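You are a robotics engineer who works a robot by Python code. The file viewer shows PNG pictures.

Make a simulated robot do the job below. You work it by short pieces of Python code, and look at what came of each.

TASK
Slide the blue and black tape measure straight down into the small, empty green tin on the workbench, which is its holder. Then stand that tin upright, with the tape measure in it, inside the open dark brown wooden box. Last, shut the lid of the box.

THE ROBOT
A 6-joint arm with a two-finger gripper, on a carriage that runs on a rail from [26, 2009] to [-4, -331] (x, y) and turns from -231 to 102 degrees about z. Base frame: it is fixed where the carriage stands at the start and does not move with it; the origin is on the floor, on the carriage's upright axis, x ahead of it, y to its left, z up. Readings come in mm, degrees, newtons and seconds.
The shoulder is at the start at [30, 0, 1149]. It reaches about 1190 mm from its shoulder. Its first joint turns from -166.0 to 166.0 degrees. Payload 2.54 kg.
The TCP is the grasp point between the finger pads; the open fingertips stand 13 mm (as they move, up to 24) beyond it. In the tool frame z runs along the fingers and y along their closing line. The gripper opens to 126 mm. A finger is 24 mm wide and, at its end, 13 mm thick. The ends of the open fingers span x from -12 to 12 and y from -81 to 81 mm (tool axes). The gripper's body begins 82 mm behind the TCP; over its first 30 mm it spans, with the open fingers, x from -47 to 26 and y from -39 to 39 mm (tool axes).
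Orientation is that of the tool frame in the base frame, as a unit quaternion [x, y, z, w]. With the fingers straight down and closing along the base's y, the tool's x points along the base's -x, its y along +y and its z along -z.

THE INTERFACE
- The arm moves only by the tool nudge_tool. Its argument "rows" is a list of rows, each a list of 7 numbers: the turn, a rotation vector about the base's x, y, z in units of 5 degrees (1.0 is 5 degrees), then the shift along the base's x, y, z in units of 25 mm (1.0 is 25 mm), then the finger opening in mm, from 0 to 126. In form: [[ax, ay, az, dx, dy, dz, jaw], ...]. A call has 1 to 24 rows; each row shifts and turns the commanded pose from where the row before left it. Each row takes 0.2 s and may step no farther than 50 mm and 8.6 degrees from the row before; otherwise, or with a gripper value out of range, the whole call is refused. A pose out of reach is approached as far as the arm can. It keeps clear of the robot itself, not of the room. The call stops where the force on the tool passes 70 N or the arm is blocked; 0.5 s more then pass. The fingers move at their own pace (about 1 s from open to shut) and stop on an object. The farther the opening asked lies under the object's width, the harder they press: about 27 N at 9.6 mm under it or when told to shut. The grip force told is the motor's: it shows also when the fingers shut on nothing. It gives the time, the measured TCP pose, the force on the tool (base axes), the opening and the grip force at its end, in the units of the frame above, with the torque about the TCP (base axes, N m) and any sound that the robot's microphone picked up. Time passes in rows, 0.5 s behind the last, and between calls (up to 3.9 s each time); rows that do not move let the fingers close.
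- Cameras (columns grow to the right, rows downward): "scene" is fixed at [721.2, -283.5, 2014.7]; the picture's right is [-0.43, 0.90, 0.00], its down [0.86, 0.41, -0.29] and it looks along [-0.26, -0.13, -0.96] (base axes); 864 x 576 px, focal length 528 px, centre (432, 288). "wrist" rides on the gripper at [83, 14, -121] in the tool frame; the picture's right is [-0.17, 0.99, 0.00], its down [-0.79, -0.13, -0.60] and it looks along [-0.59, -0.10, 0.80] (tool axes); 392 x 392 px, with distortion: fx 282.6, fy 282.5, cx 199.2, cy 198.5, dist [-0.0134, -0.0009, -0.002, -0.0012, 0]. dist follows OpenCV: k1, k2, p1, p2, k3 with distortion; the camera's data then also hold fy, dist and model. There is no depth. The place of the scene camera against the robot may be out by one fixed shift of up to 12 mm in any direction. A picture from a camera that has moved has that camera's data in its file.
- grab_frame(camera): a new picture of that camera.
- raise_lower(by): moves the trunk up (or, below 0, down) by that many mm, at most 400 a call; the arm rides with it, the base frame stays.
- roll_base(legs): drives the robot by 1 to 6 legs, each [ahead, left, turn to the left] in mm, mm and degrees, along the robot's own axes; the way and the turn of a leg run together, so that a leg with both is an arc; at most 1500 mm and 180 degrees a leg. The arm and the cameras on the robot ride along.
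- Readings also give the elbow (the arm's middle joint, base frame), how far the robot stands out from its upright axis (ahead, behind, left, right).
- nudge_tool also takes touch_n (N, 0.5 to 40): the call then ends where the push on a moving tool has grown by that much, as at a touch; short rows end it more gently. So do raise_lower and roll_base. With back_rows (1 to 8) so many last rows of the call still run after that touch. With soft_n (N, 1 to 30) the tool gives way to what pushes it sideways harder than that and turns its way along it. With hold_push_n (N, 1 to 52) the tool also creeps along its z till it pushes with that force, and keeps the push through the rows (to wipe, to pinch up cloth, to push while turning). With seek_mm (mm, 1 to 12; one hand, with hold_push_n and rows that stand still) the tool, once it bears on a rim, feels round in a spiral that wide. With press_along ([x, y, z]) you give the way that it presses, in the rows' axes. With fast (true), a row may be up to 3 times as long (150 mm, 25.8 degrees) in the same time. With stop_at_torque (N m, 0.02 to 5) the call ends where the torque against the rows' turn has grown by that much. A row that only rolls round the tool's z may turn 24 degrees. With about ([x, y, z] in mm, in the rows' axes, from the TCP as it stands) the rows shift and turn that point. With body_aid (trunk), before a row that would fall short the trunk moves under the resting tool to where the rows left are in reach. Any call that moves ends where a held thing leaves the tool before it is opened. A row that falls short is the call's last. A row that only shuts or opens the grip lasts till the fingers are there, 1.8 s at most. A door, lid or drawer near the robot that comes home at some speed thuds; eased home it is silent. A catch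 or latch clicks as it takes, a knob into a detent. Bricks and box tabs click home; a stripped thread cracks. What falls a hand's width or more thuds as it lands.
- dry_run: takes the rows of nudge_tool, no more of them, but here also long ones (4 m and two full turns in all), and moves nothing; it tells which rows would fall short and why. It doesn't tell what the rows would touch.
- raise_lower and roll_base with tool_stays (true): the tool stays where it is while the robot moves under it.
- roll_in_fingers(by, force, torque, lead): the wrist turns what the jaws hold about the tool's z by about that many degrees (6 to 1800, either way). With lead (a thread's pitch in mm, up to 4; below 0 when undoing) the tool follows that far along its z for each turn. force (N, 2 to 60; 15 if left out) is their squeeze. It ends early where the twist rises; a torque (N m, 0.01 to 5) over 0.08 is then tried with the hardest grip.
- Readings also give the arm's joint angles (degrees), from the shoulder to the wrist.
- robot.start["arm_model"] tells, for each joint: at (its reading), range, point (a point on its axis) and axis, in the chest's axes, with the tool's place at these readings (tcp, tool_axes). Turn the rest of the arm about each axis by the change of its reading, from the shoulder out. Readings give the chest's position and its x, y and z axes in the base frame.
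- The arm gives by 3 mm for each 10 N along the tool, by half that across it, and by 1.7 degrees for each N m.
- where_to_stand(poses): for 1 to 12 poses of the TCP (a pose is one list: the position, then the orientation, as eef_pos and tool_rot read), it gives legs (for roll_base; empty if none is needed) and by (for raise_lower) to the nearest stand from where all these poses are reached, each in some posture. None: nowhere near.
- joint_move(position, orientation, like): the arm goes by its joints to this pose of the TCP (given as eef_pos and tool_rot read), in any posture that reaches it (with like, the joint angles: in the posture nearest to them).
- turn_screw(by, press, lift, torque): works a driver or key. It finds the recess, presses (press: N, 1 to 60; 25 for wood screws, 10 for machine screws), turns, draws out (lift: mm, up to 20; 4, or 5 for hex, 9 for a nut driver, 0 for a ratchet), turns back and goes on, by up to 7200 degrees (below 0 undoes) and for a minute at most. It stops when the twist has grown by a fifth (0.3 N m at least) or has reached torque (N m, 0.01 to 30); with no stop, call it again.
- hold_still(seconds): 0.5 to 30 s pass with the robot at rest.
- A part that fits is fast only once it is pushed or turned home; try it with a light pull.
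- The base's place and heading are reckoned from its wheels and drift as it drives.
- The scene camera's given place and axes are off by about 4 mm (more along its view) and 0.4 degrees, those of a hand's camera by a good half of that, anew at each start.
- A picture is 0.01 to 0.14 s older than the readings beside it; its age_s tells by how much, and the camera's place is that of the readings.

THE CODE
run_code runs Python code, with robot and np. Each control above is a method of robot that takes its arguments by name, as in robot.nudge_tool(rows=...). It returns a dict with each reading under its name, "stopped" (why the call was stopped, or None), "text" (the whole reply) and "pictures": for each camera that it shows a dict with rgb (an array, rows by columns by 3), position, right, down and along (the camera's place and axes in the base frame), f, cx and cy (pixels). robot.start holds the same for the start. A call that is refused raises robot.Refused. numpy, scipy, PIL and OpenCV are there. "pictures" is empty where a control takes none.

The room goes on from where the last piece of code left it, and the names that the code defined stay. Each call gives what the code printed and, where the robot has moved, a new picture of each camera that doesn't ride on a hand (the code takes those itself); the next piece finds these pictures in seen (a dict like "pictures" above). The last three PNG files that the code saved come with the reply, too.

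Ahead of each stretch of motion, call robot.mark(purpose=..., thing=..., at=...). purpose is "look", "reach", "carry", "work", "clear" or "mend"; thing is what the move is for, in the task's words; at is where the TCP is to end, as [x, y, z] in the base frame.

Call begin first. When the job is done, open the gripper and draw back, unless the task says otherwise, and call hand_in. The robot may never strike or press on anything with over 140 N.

Request:
begin()

```text
The code runs in /workdir/runs/start0.
t: 0.0
eef_pos: [309.9, -467.4, 1489.0]
tool_rot: [0.0, 1.0, 0.0, 0.0]
contact_force: [0.3, -0.3, 0.6]
torque: [0.04, 0.0, -0.03]
opening: 124.7
grasp_force: 0.1
joint angles: [59.1, 6.9, 0.0, 71.4, 0.0, 90.0, -59.1]
elbow: [58.9, -47.1, 1592.7]
trunk travel left (down, up): [-369.0, 121.0]
robot x, y, heading: [2.3, -0.6, -0.1]
stands out: [362.0, 238.0, 2241.0, 562.0]
chest position: [0.3, 0.7, 1149.4]
chest axes: [[1.0, 0.0, 0.0], [0.0, 1.0, 0.0], [0.0, 0.0, 1.0]]
at 0 s; pictures: scene
```

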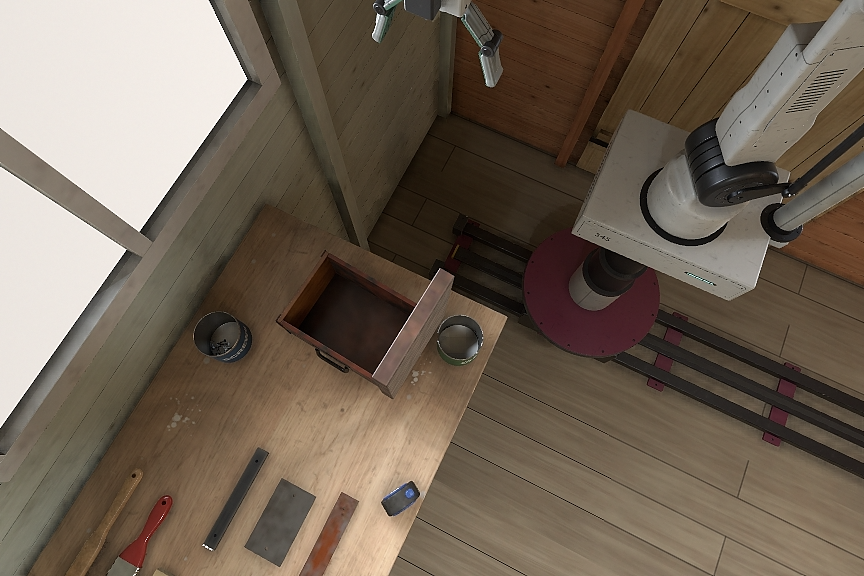

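```python
import numpy as np, cv2
from PIL import Image
s=robot.start
for k,v in s.items():
    if k not in('pictures',): print(k, v)
for c,p in s['pictures'].items():
    print(c,{k:v for k,v in p.items() if k!='rgb'})
w=robot.grab_frame(camera='wrist')
print(w['text'])
pw=w['pictures']['wrist']
print({k:v for k,v in pw.items() if k!='rgb'})
Image.fromarray(pw['rgb']).resize((1176,1176),Image.BICUBIC).save('w0.png')
p0=s['pictures']['scene']
im=Image.fromarray(p0['rgb'])
im.crop((250,220,520,420)).resize((1350,1000),Image.BICUBIC).save('a.png')
im.crop((360,460,450,540)).resize((1080,960),Image.BICUBIC).save('b.png')
```

```text
stopped None
text t: 0.0
eef_pos: [309.9, -467.4, 1489.0]
tool_rot: [0.0, 1.0, 0.0, 0.0]
contact_force: [0.3, -0.3, 0.6]
torque: [0.04, 0.0, -0.03]
opening: 124.7
grasp_force: 0.1
joint angles: [59.1, 6.9, 0.0, 71.4, 0.0, 90.0, -59.1]
elbow: [58.9, -47.1, 1592.7]
trunk travel left (down, up): [-369.0, 121.0]
robot x, y, heading: [2.3, -0.6, -0.1]
stands out: [362.0, 238.0, 2241.0, 562.0]
chest position: [0.3, 0.7, 1149.4]
chest axes: [[1.0, 0.0, 0.0], [0.0, 1.0, 0.0], [0.0, 0.0, 1.0]]
t 0.0
eef_pos [309.9, -467.4, 1489.0]
tool_rot [0.0, 1.0, 0.0, 0.0]
contact_force [0.3, -0.3, 0.6]
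torque [0.04, 0.0, -0.03]
opening 124.7
grasp_force 0.1
joint angles [59.1, 6.9, 0.0, 71.4, 0.0, 90.0, -59.1]
elbow [58.9, -47.1, 1592.7]
trunk travel left (down, up) [-369.0, 121.0]
robot x, y, heading [2.3, -0.6, -0.1]
stands out [362.0, 238.0, 2241.0, 562.0]
chest position [0.3, 0.7, 1149.4]
chest axes [[1.0, 0.0, 0.0], [0.0, 1.0, 0.0], [0.0, 0.0, 1.0]]
arm_model {'at': [59.13, 6.94, 0.0, 71.36, 0.0, 90.0, -59.12], 'range': [[-164.0, 164.0], [-52.0, 84.0], [0.0, 0.0], [28.0, 167.0], [-164.0, 164.0], [-115.0, 115.0], [-172.0, 172.0]], 'point': [[30.0, 0.0, -178.0], [30.0, 0.0, 0.0], [38.3, -13.9, 133.2], [57.7, -46.4, 443.9], [258.5, -382.1, 575.8], [309.8, -468.0, 575.8], [309.8, -468.0, 510.8]], 'axis': [[0.0, 0.0, -1.0], [0.0, 0.0, 0.0], [0.0, 0.0, 0.0], [0.0, 0.0, 0.0], [0.5132, -0.8583, 0.0], [0.8583, 0.5132, -0.0001], [0.0, -0.0001, -1.0]], 'slides': [False, False, False, False, False, False, False], 'tcp': [309.8, -468.0, 340.1], 'tool_axes': [[-1.0, 0.0, 0.0], [0.0, 1.0, -0.0001], [0.0, -0.0001, -1.0]]}
scene {'position': array([ 721.2, -283.5, 2014.7]), 'right': array([-0.4317,  0.902 ,  0.    ]), 'down': array([ 0.8626,  0.4128, -0.2924]), 'along': array([-0.2637, -0.1262, -0.9563]), 'f': 527.8, 'cx': 432.0, 'cy': 288.0, 'age_s': 0.087}
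wrist {'position': array([ 227.3, -452.4, 1609.7]), 'right': array([ 0.1659,  0.9862, -0.001 ]), 'down': array([ 0.7914, -0.1326,  0.5967]), 'along': array([ 0.5883, -0.0998, -0.8025]), 'f': 282.6, 'cx': 199.2, 'cy': 198.5, 'fy': 282.5, 'dist': array([-0.0134, -0.0009, -0.002 , -0.0012,  0.    ]), 'model': 'radial', 'age_s': 0.038}
taken
{'position': array([ 227.3, -452.4, 1609.7]), 'right': array([ 0.1659,  0.9862, -0.001 ]), 'down': array([ 0.7914, -0.1326,  0.5967]), 'along': array([ 0.5883, -0.0998, -0.8025]), 'f': 282.6, 'cx': 199.2, 'cy': 198.5, 'fy': 282.5, 'dist': array([-0.0134, -0.0009, -0.002 , -0.0012,  0.    ]), 'model': 'radial', 'age_s': 0.038}
at 0 s; pictures: w0.png, a.png, b.png
```

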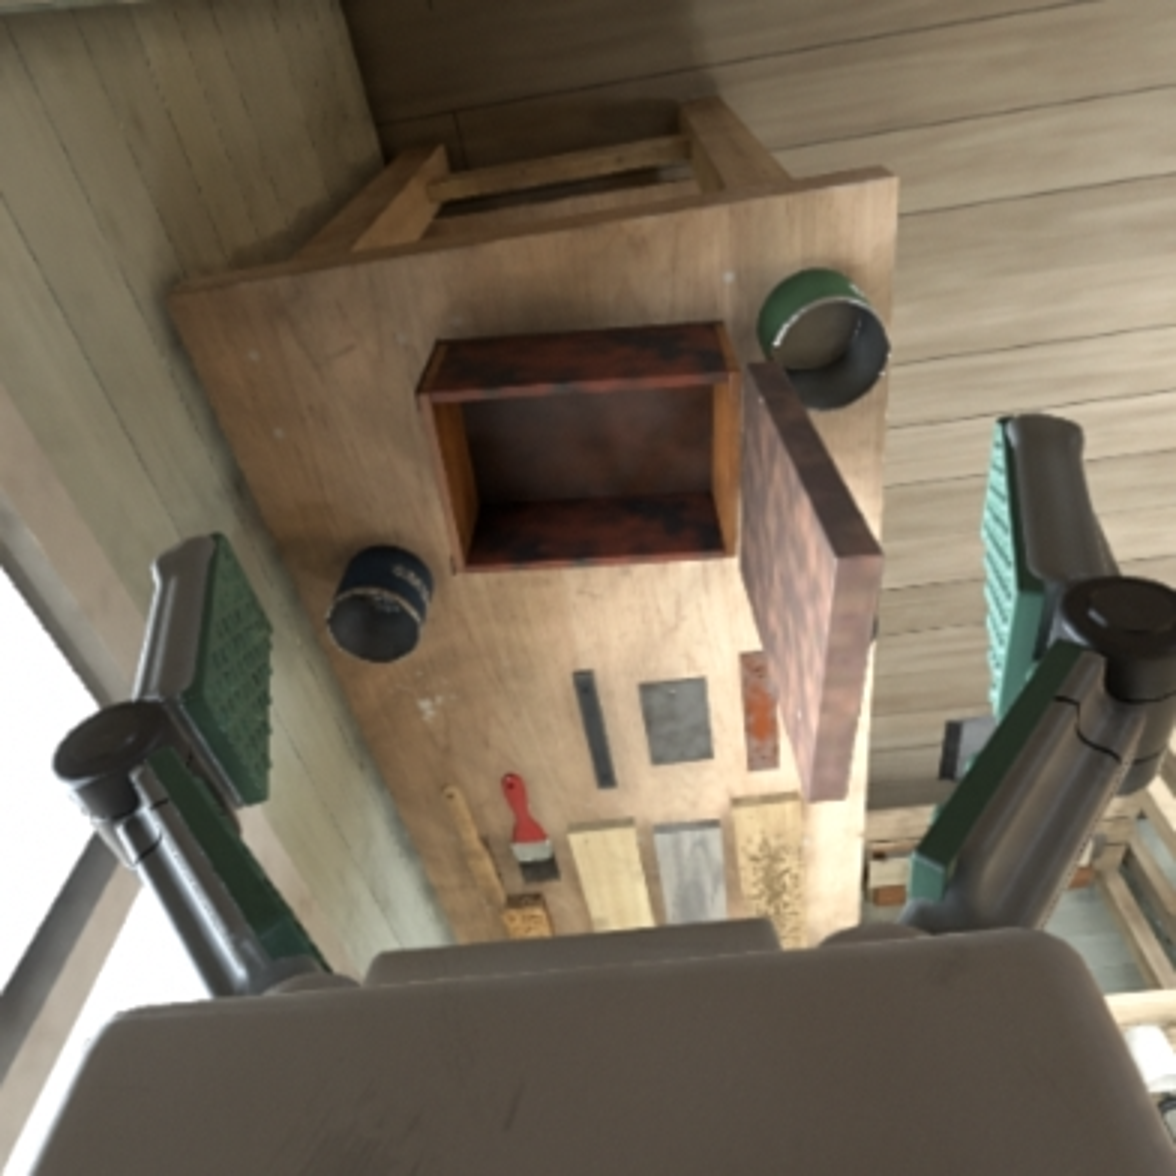

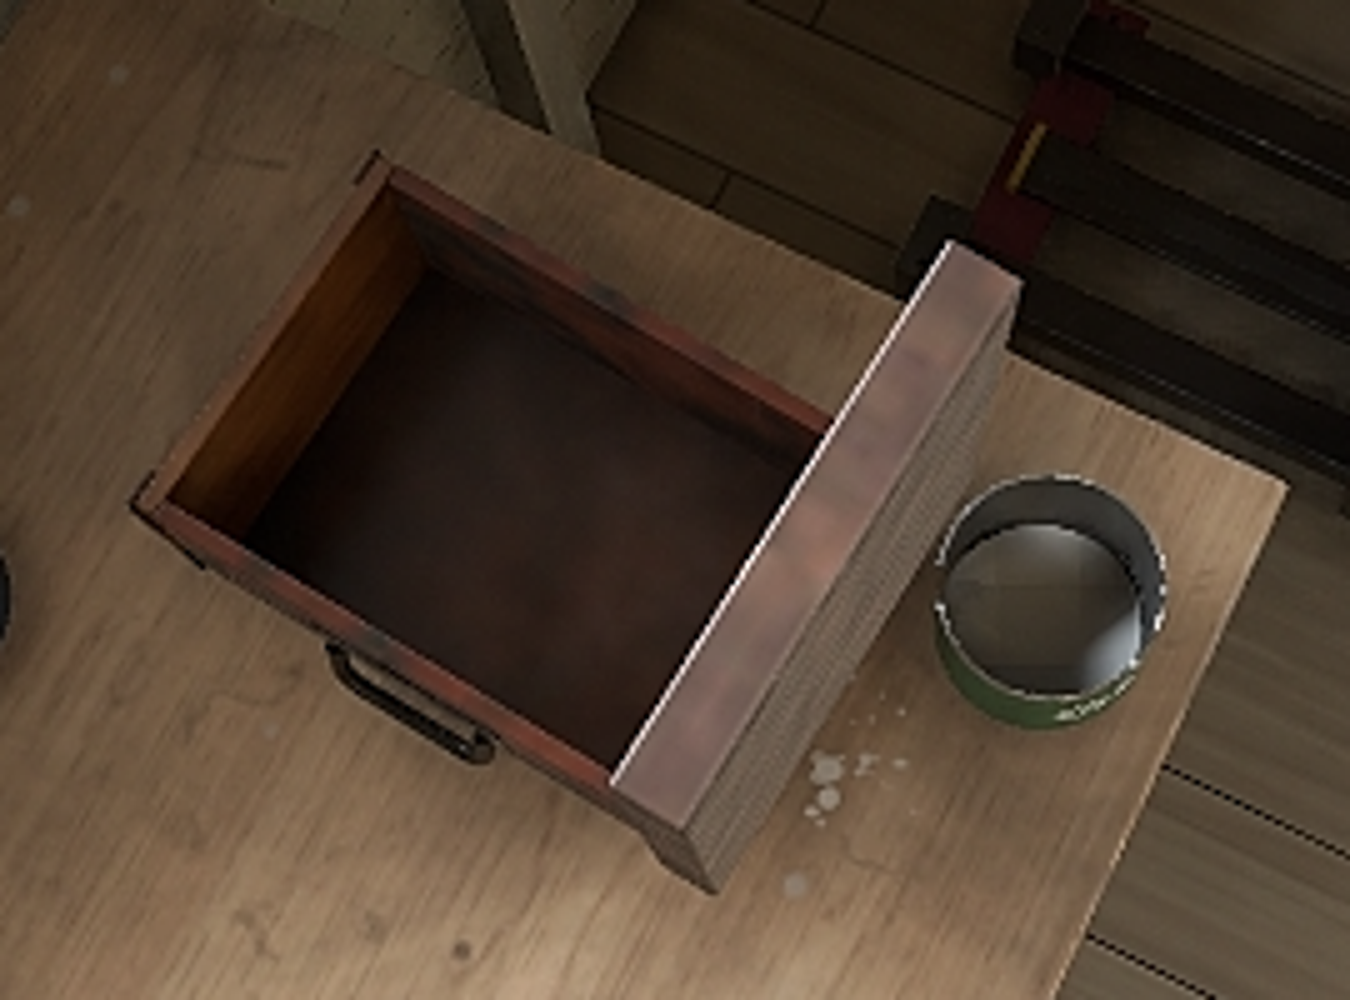

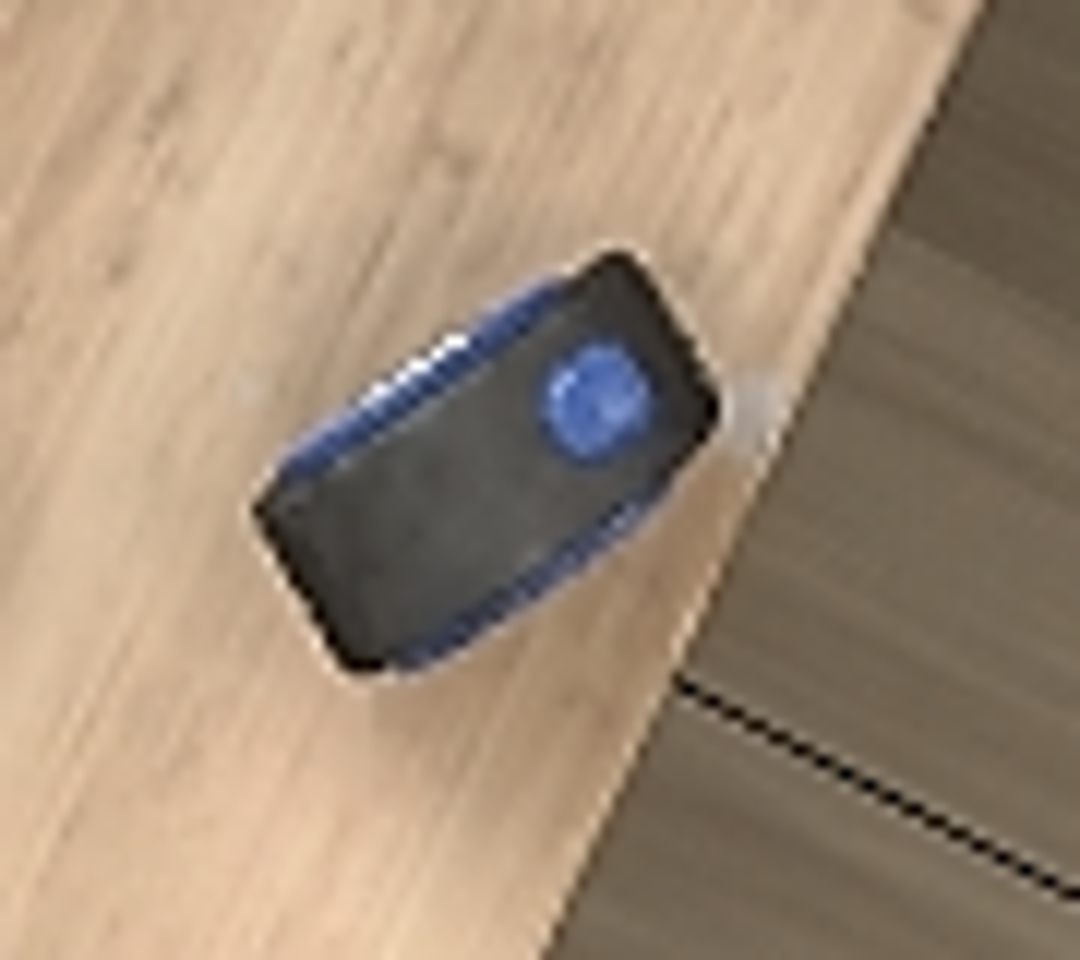

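```python
from scipy.spatial.transform import Rotation as R
def ray(p,u,v):
    if 'dist' in p:
        K=np.array([[p['f'],0,p['cx']],[0,p['fy'],p['cy']],[0,0,1]])
        x,y=cv2.undistortPoints(np.array([[[u,v]]],float),K,np.array(p['dist'],float))[0,0]
    else:
        x=(u-p['cx'])/p['f'];y=(v-p['cy'])/p['f']
    d=np.array(p['right'])*x+np.array(p['down'])*y+np.array(p['along'])
    return np.array(p['position'],float),d/np.linalg.norm(d)
def proj(p,X):
    X=np.atleast_2d(np.array(X,float))-p['position']
    c=np.stack([X@p['right'],X@p['down'],X@p['along']],1)
    if 'dist' in p:
        K=np.array([[p['f'],0,p['cx']],[0,p['fy'],p['cy']],[0,0,1]])
        return cv2.projectPoints(c,np.zeros(3),np.zeros(3),K,np.array(p['dist'],float))[0][:,0]
    return np.stack([c[:,0]/c[:,2]*p['f']+p['cx'],c[:,1]/c[:,2]*p['f']+p['cy']],1)
def tri(*obs):
    A=np.zeros((3,3));b=np.zeros(3);rs=[]
    for p,u,v in obs:
        o,d=ray(p,u,v);M=np.eye(3)-np.outer(d,d);A+=M;b+=M@o;rs.append((o,M))
    X=np.linalg.solve(A,b)
    return X.round(1),[round(float(np.linalg.norm(M@(X-o))),1) for o,M in rs]
def onz(p,u,v,z):
    o,d=ray(p,u,v);return o+d*(z-o[2])/d[2]
def crop(p,box,k,name,pts=None,gain=1.0,lines=None):
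    a=p['rgb'].astype(float)
    if gain!=1.0: a=255*(a/255)**(1/gain)
    im=Image.fromarray(a.clip(0,255).astype(np.uint8)).crop(box).resize(((box[2]-box[0])*k,(box[3]-box[1])*k),Image.BICUBIC)
    im=np.array(im)
    if pts is not None:
        for u,v in proj(p,pts):
            cv2.circle(im,(int(round((u-box[0])*k)),int(round((v-box[1])*k))),2,(255,255,0),-1)
    if lines is not None:
        for L in lines:
            q=((proj(p,L)-box[:2])*k).round().astype(np.int32)
            cv2.polylines(im,[q],False,(255,255,0),1,cv2.LINE_AA)
    Image.fromarray(im).save(name)
A=lambda u,v:(p0,250+u/5,220+v/5)
W=lambda u,v:(pw,u/3,v/3)
for n,a,b in [('tablecorner',(1287,485),(897,178)),('rim near -y',(381,158),(418,393)),('rim far -y',(140,508),(455,572)),
 ('lid top in near',(950,242),(835,557)),('lid top out near',(1020,283),(882,555)),('lid top in far',(612,780),(803,800)),('lid top out far',(682,826),(846,798)),
 ('spot1',(120,73),(253,356)),('spot2',(18,207),(279,433)),('tin rim c',(1051,586),(830,353))]:
    print(n,tri(A(*a),W(*b)))
print('bench corner2',tri((p0,265,205),W(170,291)))
print('plate',tri((p0,282,478),W(640,683)),tri((p0,316,496),W(706,677)),tri((p0,280,567),W(713,759)),tri((p0,245,546),W(650,765)))
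crop(pw,(230,70,320,160),12,'a.png',gain=1.3)
crop(p0,(420,300,500,380),13,'b.png',gain=1.3)
crop(pw,(130,95,270,205),9,'c.png',gain=1.5)
```

```text
tablecorner (array([ 397.4, -249.9,  890.2]), [4.9, 4.9])
rim near -y (array([ 464.4, -639.3,  999.2]), [7.7, 7.7])
rim far -y (array([ 634.2, -656.5,  993.9]), [6.8, 6.8])
lid top in near (array([ 479.3, -380.5, 1262.9]), [4.9, 4.9])
lid top out near (array([ 481.9, -356.8, 1262.5]), [4.2, 4.2])
lid top in far (array([ 666.7, -399. , 1258.6]), [4.4, 4.4])
lid top out far (array([ 669.2, -373.6, 1259.2]), [5.9, 5.9])
spot1 (array([ 451.2, -809.2,  882.2]), [8.6, 8.6])
spot2 (array([ 527.5, -818. ,  878.9]), [9.6, 9.6])
tin rim c (array([ 498.8, -319.9,  966. ]), [6.2, 6.2])
bench corner2 (array([ 390.3, -872.8,  860.8]), [13.1, 13.1])
plate (array([ 900.8, -524.7,  878.1]), [9.2, 9.2]) (array([ 900.2, -446.7,  881.8]), [8.0, 8.0]) (array([1043.7, -448.8,  877.7]), [6.4, 6.4]) (array([1041.2, -528.9,  878.2]), [6.8, 6.8])
at 0 s; pictures: a.png, b.png, c.png
```

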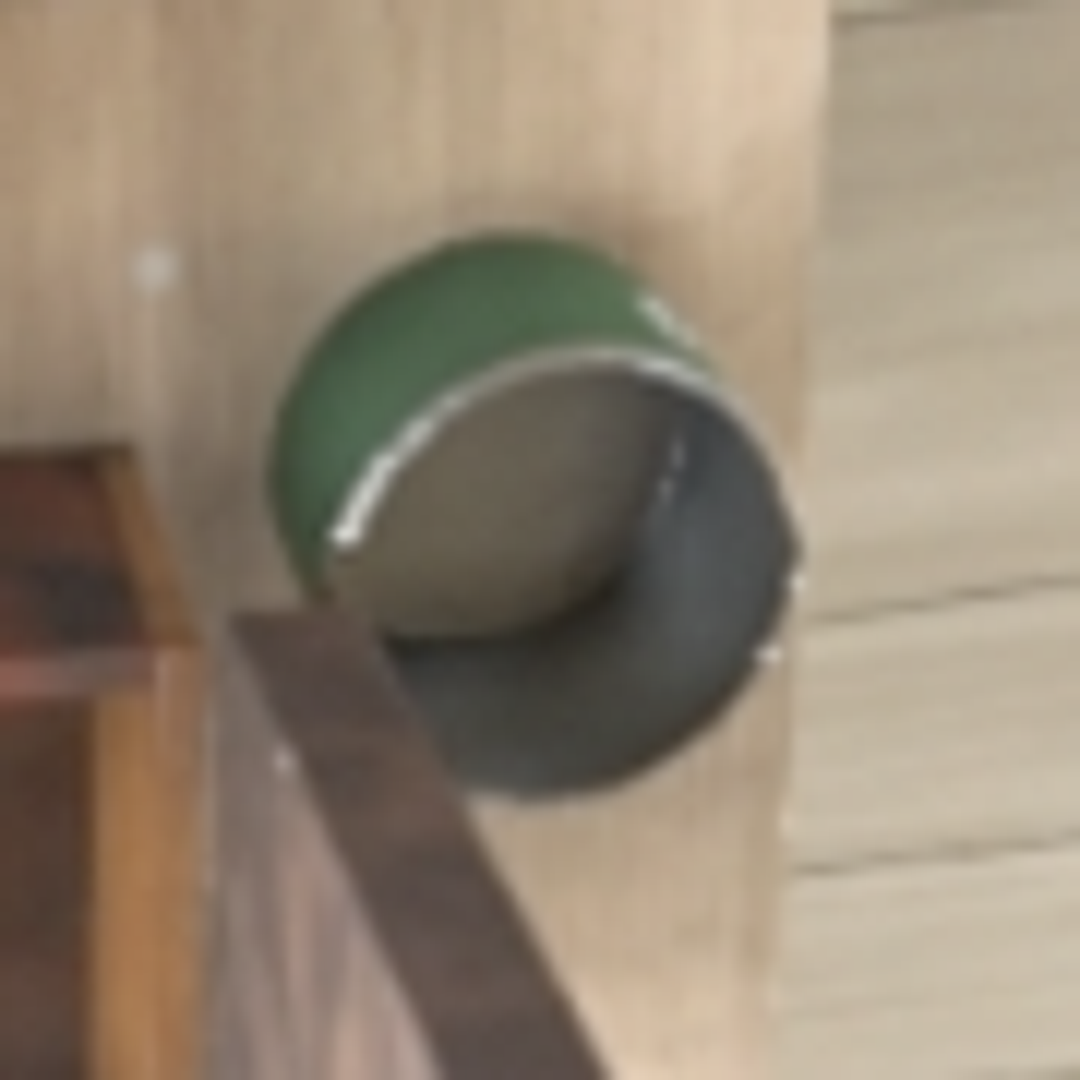

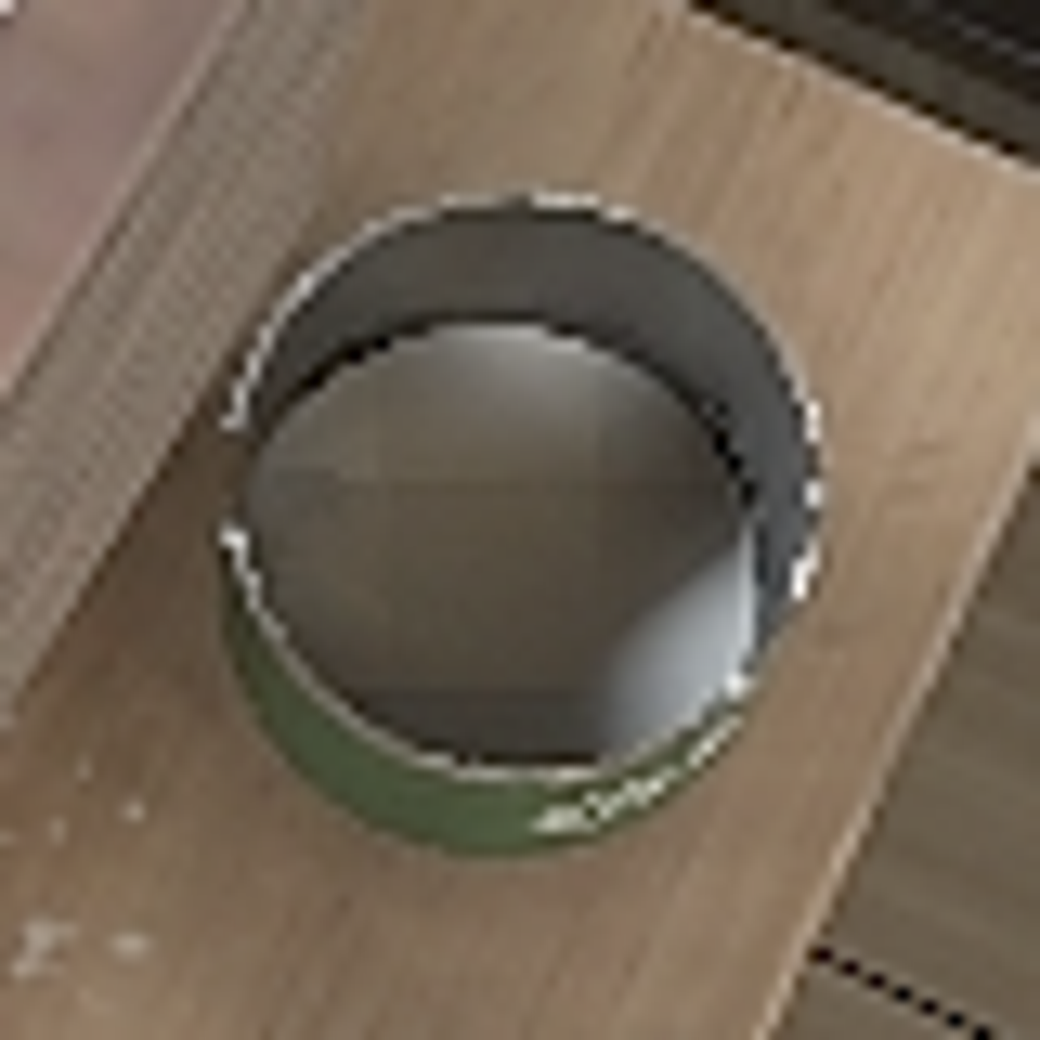

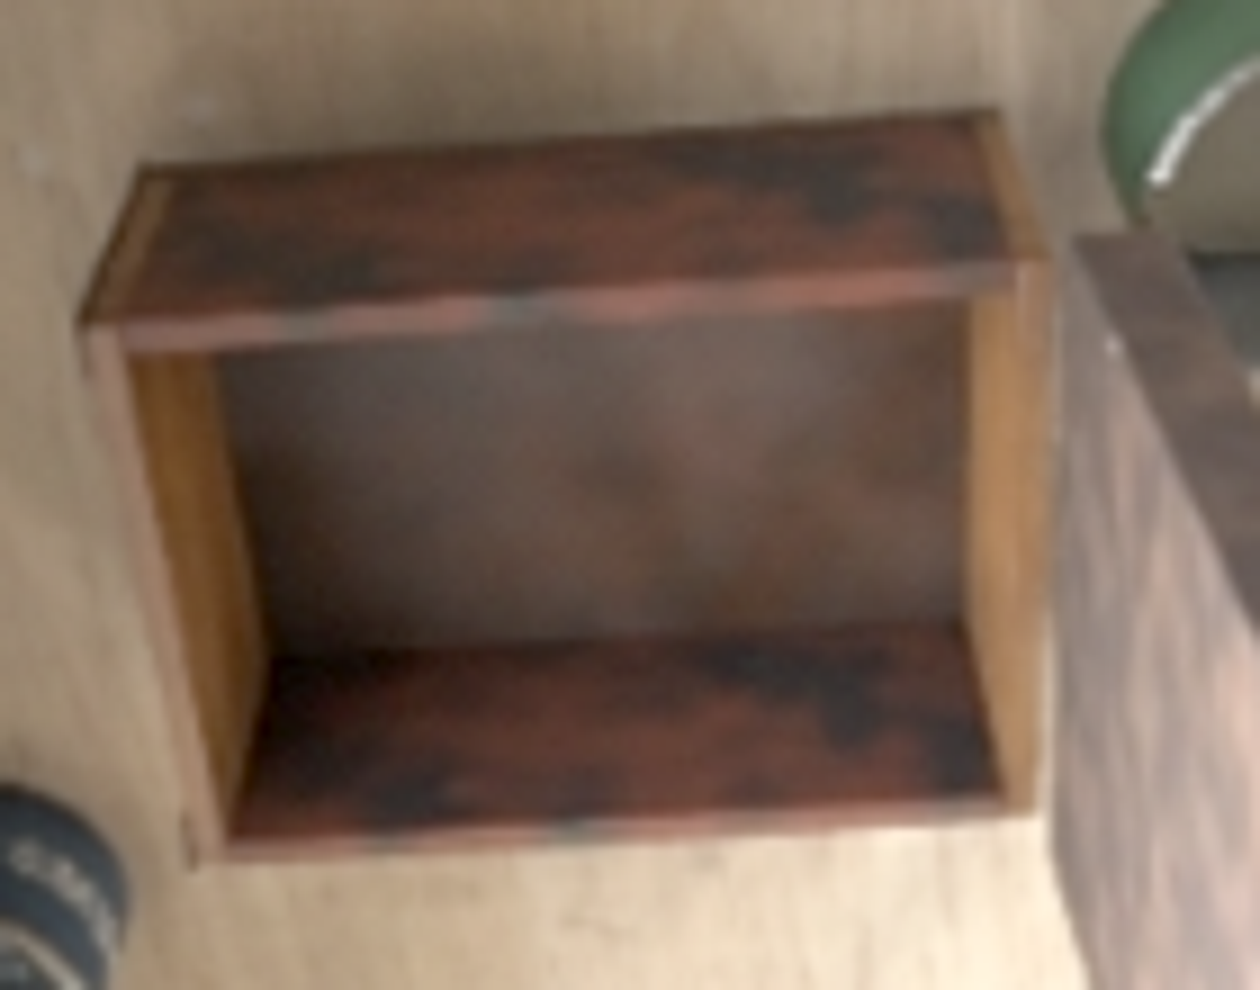

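```python
def tips(pos,q,op,zt=13):
    Rm=R.from_quat(q).as_matrix();L=[]
    for sg in(1,-1):
        P=np.array([[-12,sg*op/2,zt],[12,sg*op/2,zt],[12,sg*(op/2+13),zt],[-12,sg*(op/2+13),zt],[-12,sg*op/2,zt]])
        L.append(P@Rm.T+pos)
        P=np.array([[-12,sg*op/2,zt],[-12,sg*op/2,zt-50],[12,sg*op/2,zt-50],[12,sg*op/2,zt]])
        L.append(P@Rm.T+pos)
    return L
L=tips(np.array(s['eef_pos']),s['tool_rot'],124.7)
crop(p0,(360,0,520,100),8,'a.png',gain=1.3,lines=L)
crop(pw,(0,0,392,392),3,'b.png',gain=1.2,lines=L)
crop(p0,(480,0,864,380),3,'c.png',gain=1.2,lines=[np.array([[0,0,0],[0,0,1000]]),np.array([[30,0,971],[30,0,1149],[58.9,-47.1,1592.7]])])
for z in (900,920,940):
    print(z,[onz(p0,360+u/12,460+v/12,z).round(1) for u,v in[(250,510),(620,245),(725,410),(352,678),(597,400)]])
```

```text
900 [array([ 854.7, -331.1,  900. ]), array([ 791.9, -294.5,  900. ]), array([ 807.3, -267.6,  900. ]), array([ 870.1, -304.5,  900. ]), array([ 815. , -287.3,  900. ])]
920 [array([ 852.3, -330.2,  920. ]), array([ 790.6, -294.3,  920. ]), array([ 805.8, -267.9,  920. ]), array([ 867.4, -304.1,  920. ]), array([ 813.4, -287.2,  920. ])]
940 [array([ 849.9, -329.4,  940. ]), array([ 789.4, -294.1,  940. ]), array([ 804.2, -268.2,  940. ]), array([ 864.7, -303.7,  940. ]), array([ 811.7, -287.1,  940. ])]
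at 0 s; pictures: a.png, b.png, c.png
```

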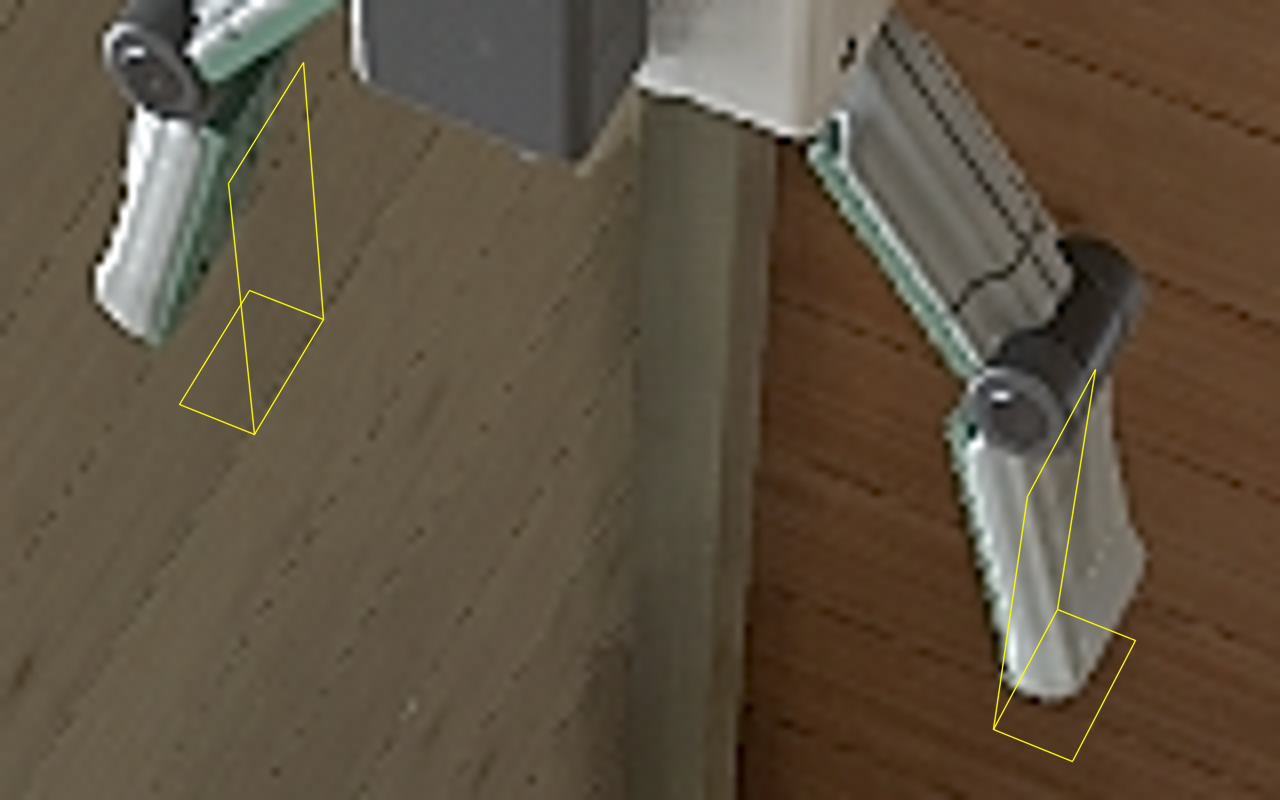

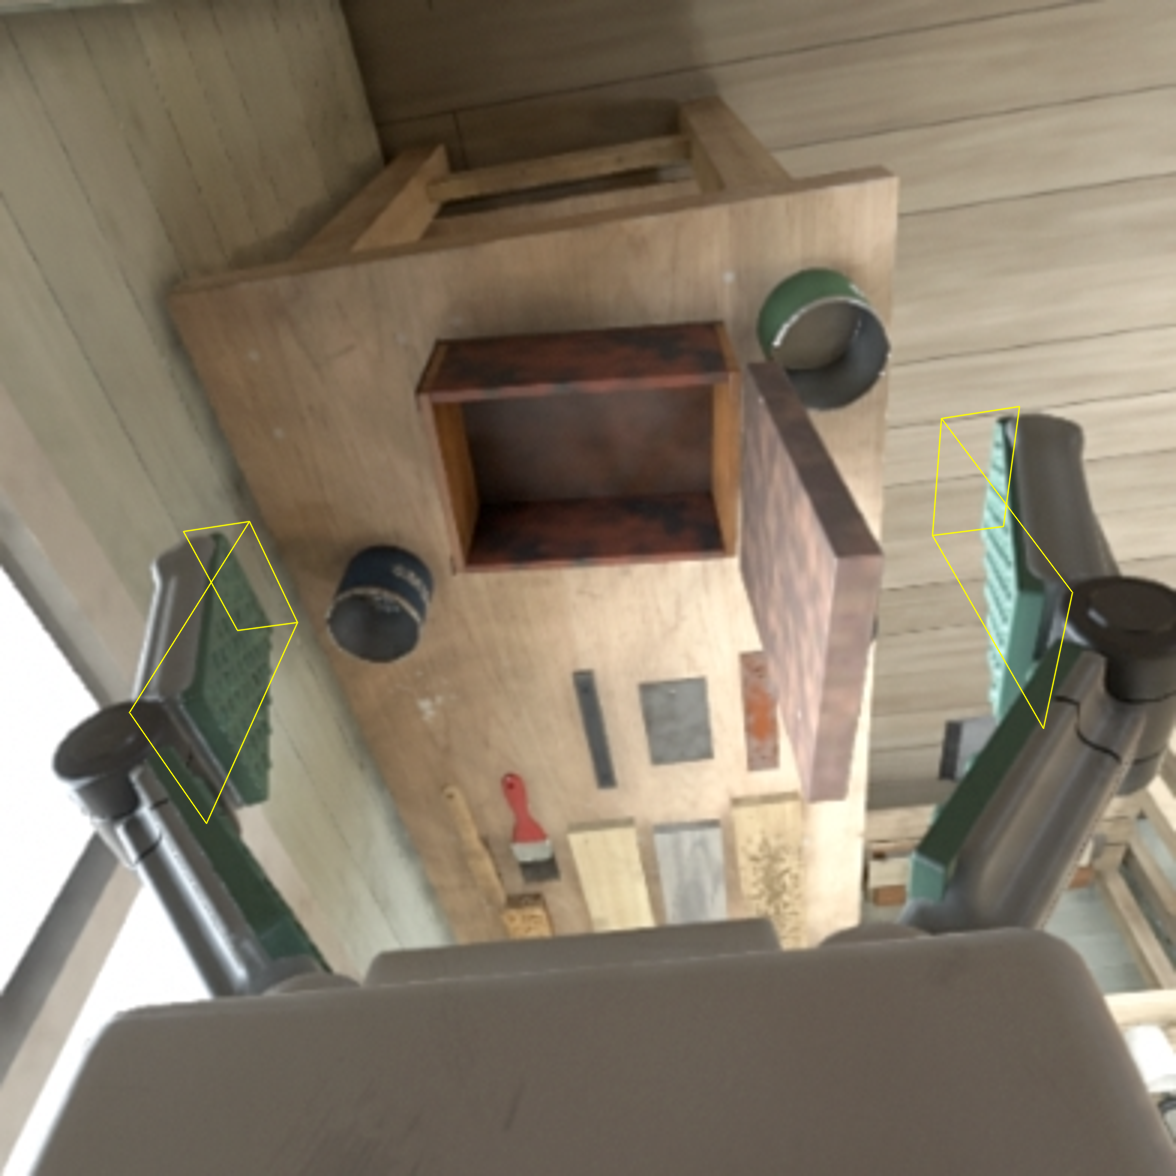

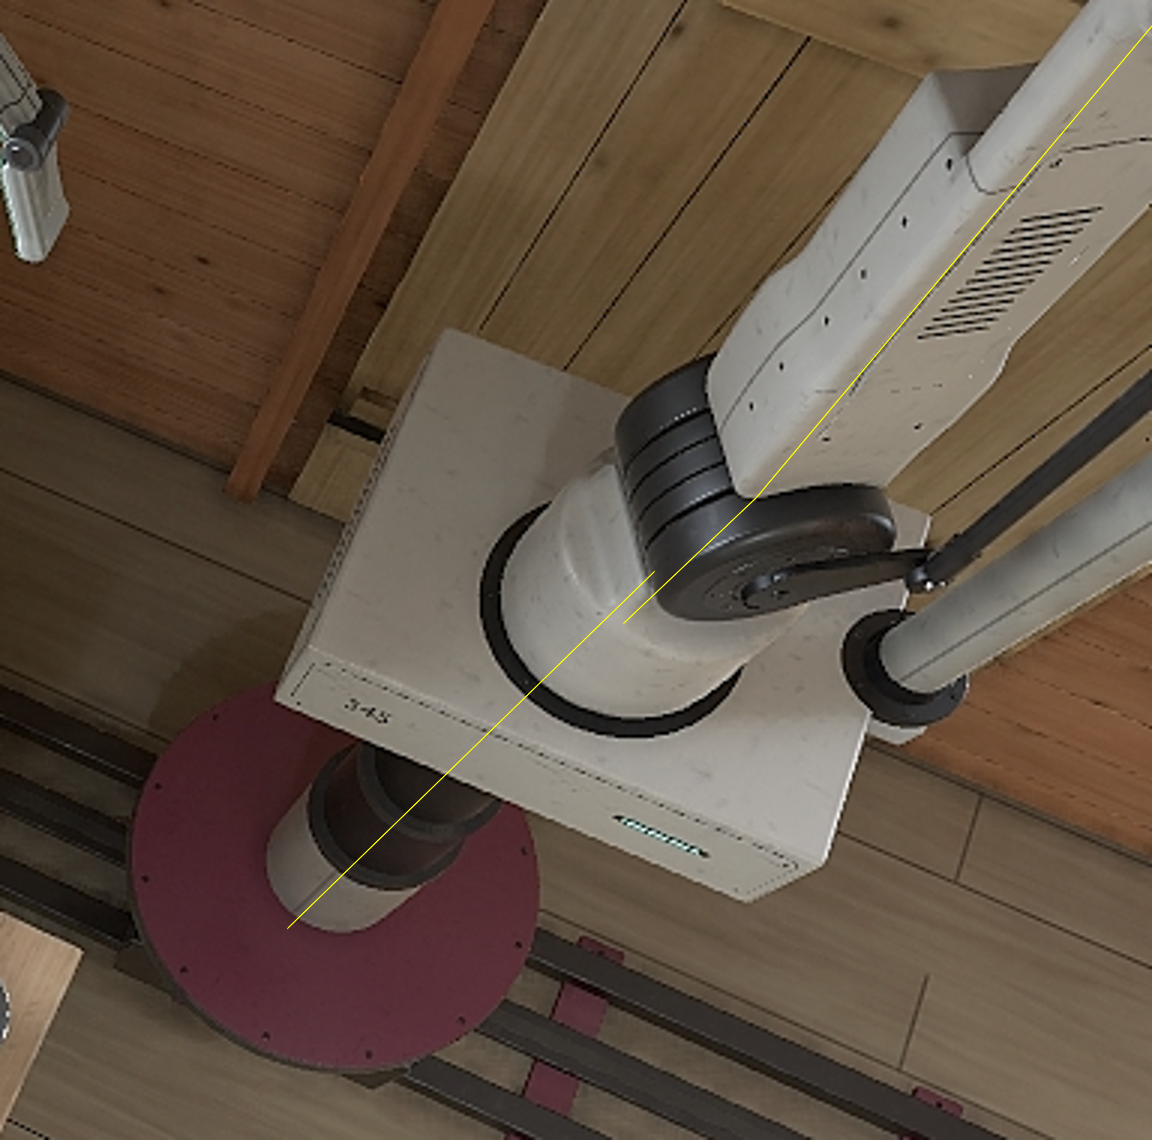

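```python
from scipy.spatial.transform import Slerp
from math import comb
def ori(az,lean):
    f,t=np.radians([az,lean])
    z=np.array([-np.sin(t)*np.cos(f),-np.sin(t)*np.sin(f),-np.cos(t)])
    x=np.array([np.cos(t)*np.cos(f),np.cos(t)*np.sin(f),-np.sin(t)])
    return R.from_matrix(np.stack([x,np.cross(z,x),z],1))
def bez(P,t):
    P=np.array(P,float);n=len(P)-1
    return sum(comb(n,i)*(t**i*(1-t)**(n-i))[:,None]*P[i] for i in range(n+1))
def rows_from(ps,rs,js):
    return [[*((rs[i]*rs[i-1].inv()).as_rotvec(degrees=True)/5).tolist(),*((ps[i]-ps[i-1])/25).tolist(),float(js[i])] for i in range(1,len(ps))]
def path(P,r0,r1,j0,j1,n,rwin=(0,1),jwin=(0,1),ease=0.7):
    td=np.linspace(0,1,600);pd=bez(P,td)
    sl=np.r_[0,np.cumsum(np.linalg.norm(np.diff(pd,axis=0),axis=1)+1e-9)];sl/=sl[-1]
    u=np.linspace(0,1,n+1);u=(1-ease)*u+ease*(3*u*u-2*u**3)
    ps=bez(P,np.interp(u,sl,td))
    rs=Slerp([0,1],R.concatenate([r0,r1]))(np.clip((u-rwin[0])/(rwin[1]-rwin[0]),0,1))
    js=j0+(j1-j0)*np.clip((u-jwin[0])/(jwin[1]-jwin[0]),0,1)
    return ps,rs,js
def chk(rows):
    a=np.array(rows);print('rows',len(a),'max step',(np.linalg.norm(a[:,3:6],axis=1)*25).max().round(1),'max turn',(np.linalg.norm(a[:,:3],axis=1)*5).max().round(1))
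cur_p=np.array(s['eef_pos'],float);cur_r=R.from_quat(s['tool_rot'])
rt=ori(150,20)
tape=np.array([831,-295,935.])
hover=tape-115*rt.as_matrix()[:,2]
ps,rs,js=path([cur_p,[700,-215,1470],hover],cur_r,rt,125,80,22)
rows=rows_from(ps,rs,js);chk(rows);print(ps.round(0))
print(robot.dry_run(rows=rows)['text'])
def pose(p,r): return [*map(float,p),*r.as_quat().tolist()]
print(robot.where_to_stand(poses=[pose(tape,rt),pose([499,-320,935],ori(105,20)),pose([560,-530,950],ori(174,20))])['text'])
```

```text
rows 22 max step 46.8 max turn 2.2
[[ 310. -467. 1489.]
 [ 321. -460. 1488.]
 [ 338. -449. 1487.]
 [ 359. -436. 1485.]
 [ 384. -420. 1481.]
 [ 413. -403. 1476.]
 [ 445. -384. 1468.]
 [ 479. -365. 1457.]
 [ 515. -346. 1442.]
 [ 551. -327. 1423.]
 [ 587. -310. 1400.]
 [ 622. -295. 1372.]
 [ 654. -283. 1340.]
 [ 683. -274. 1306.]
 [ 708. -268. 1269.]
 [ 730. -265. 1231.]
 [ 748. -264. 1195.]
 [ 762. -264. 1160.]
 [ 774. -266. 1128.]
 [ 782. -269. 1099.]
 [ 789. -271. 1075.]
 [ 794. -274. 1056.]
 [ 797. -275. 1043.]]
every row is in reach
legs: []
by: 0.0
at 0 s; pictures: scene
```

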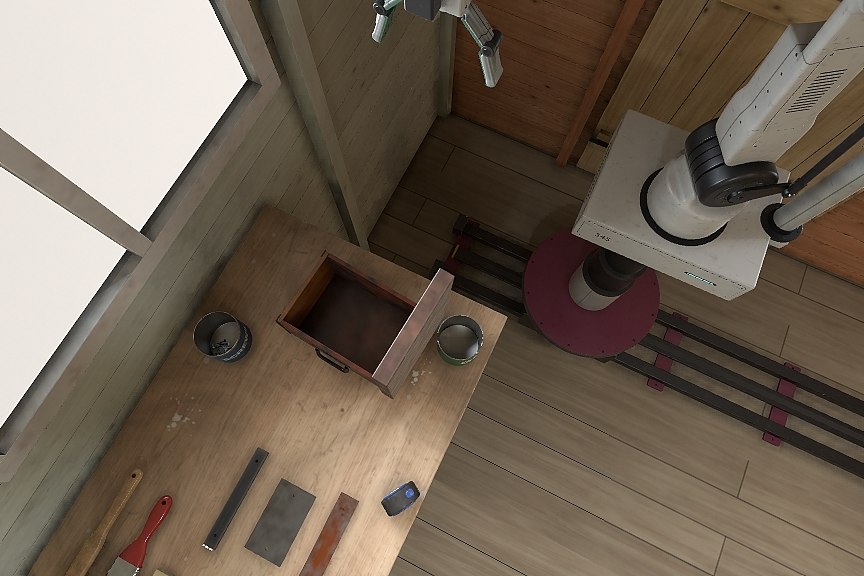

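```python
log=[]
def go(ps,rs,js,extra=(),**kw):
    global cur_p,cur_r,last
    rows=rows_from(ps,rs,js)+list(extra);chk(rows)
    last=robot.nudge_tool(rows=rows,**kw);log.append(last)
    print(last['text'])
    cur_p=np.array(ps[-1]);cur_r=rs[len(ps)-1]
    print('err',(np.array(last['eef_pos'])-cur_p).round(1),(R.from_quat(last['tool_rot'])*cur_r.inv()).as_rotvec(degrees=True).round(2))
    return last
def wrist(): return robot.grab_frame(camera='wrist')['pictures']['wrist']
robot.mark(purpose='reach',thing='blue and black tape measure',at=tape.tolist())
r=go(*path([cur_p,[700,-175,1470],hover],cur_r,rt,125,80,22))
w1=wrist();print({k:v for k,v in w1.items() if k!='rgb'})
crop(w1,(0,0,392,392),3,'a.png',gain=1.2,lines=tips(np.array(r['eef_pos']),r['tool_rot'],r['opening'],20))
```

```text
rows 22 max step 47.5 max turn 2.2
t: 5.2
eef_pos: [796.6, -276.3, 1044.9]
tool_rot: [0.254, 0.952, -0.047, 0.166]
contact_force: [0.5, -0.4, 0.5]
torque: [0.01, 0.0, 0.0]
opening: 77.4
grasp_force: 0.1
joint angles: [18.7, 40.3, 0.0, 122.7, -4.2, 70.6, 11.9]
elbow: [301.7, -94.4, 1489.7]
joints allow a turn about the tool's z of: [160.0, -180.0]
trunk travel left (down, up): [-369.0, 121.0]
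robot x, y, heading: [2.3, -0.6, -0.1]
stands out: [839.0, 238.0, 2241.0, 562.0]
chest position: [0.3, 0.7, 1149.4]
chest axes: [[1.0, 0.0, 0.0], [0.0, 1.0, 0.0], [0.0, 0.0, 1.0]]
err [-0.3 -1.   1.8] [-0.19  0.27  0.07]
{'position': array([ 700.7, -204.5, 1130. ]), 'right': array([0.6258, 0.7781, 0.0543]), 'down': array([ 0.4051, -0.3837,  0.8299]), 'along': array([ 0.6665, -0.4973, -0.5553]), 'f': 282.6, 'cx': 199.2, 'cy': 198.5, 'fy': 282.5, 'dist': array([-0.0134, -0.0009, -0.002 , -0.0012,  0.    ]), 'model': 'radial', 'age_s': 0.021}
at 5 s; pictures: scene, a.png
```

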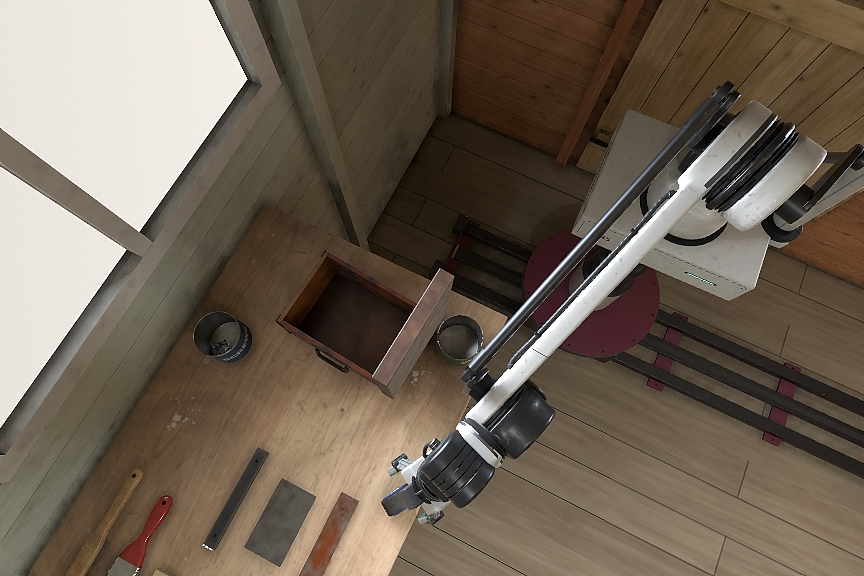

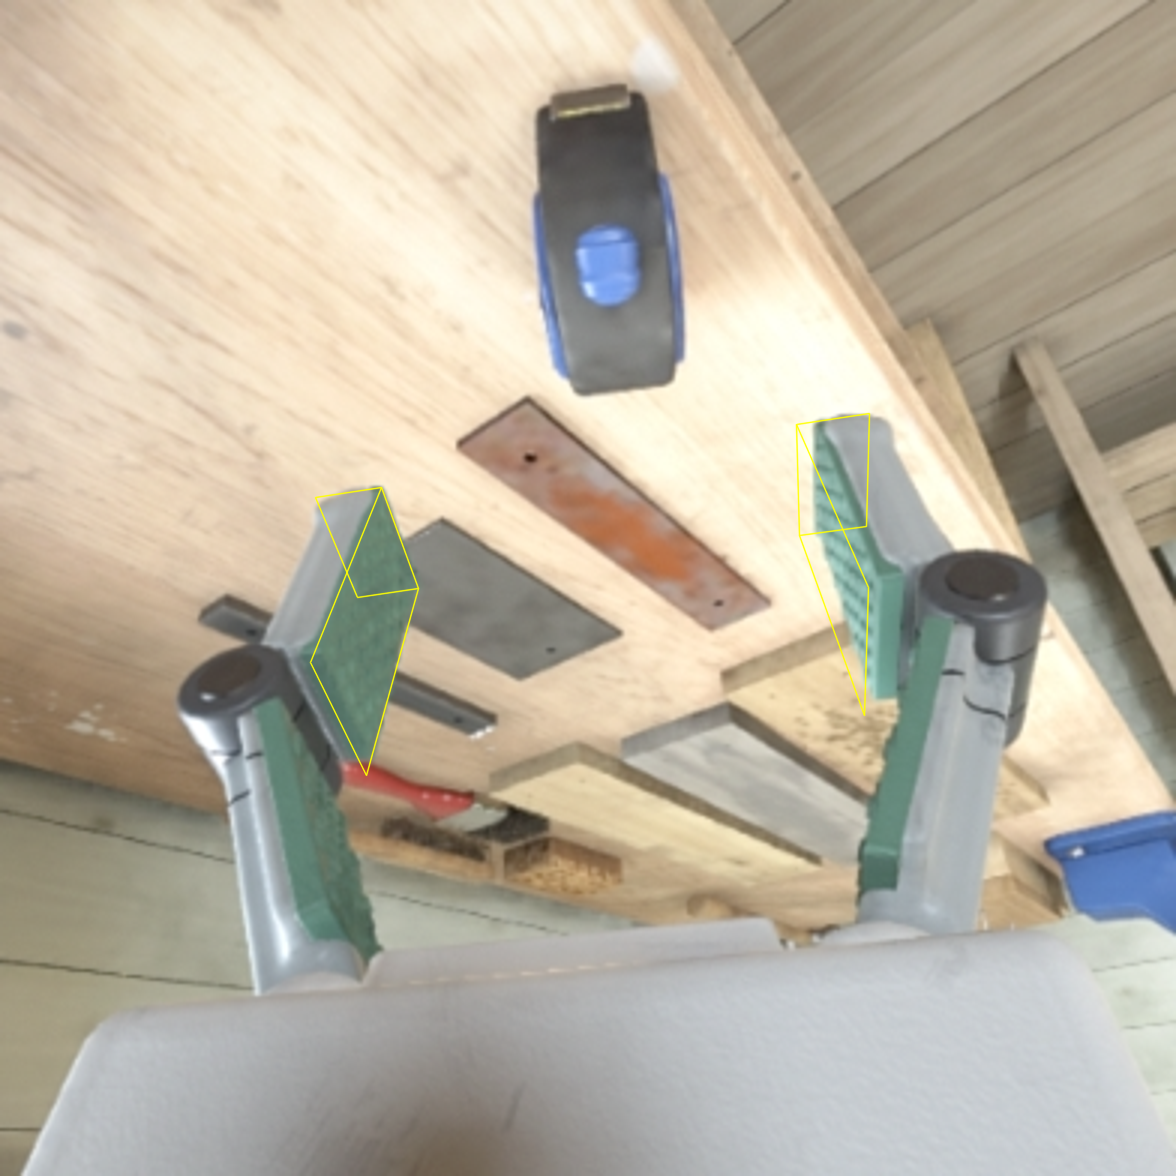

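```python
p1=seen['scene'];r1=r
crop(p0,(190,436,440,576),6,'a.png')
crop(pw,(180,205,280,280),13,'b.png')
crop(w1,(55,110,275,260),6,'c.png')
```

```text
at 5 s; pictures: a.png, b.png, c.png
```

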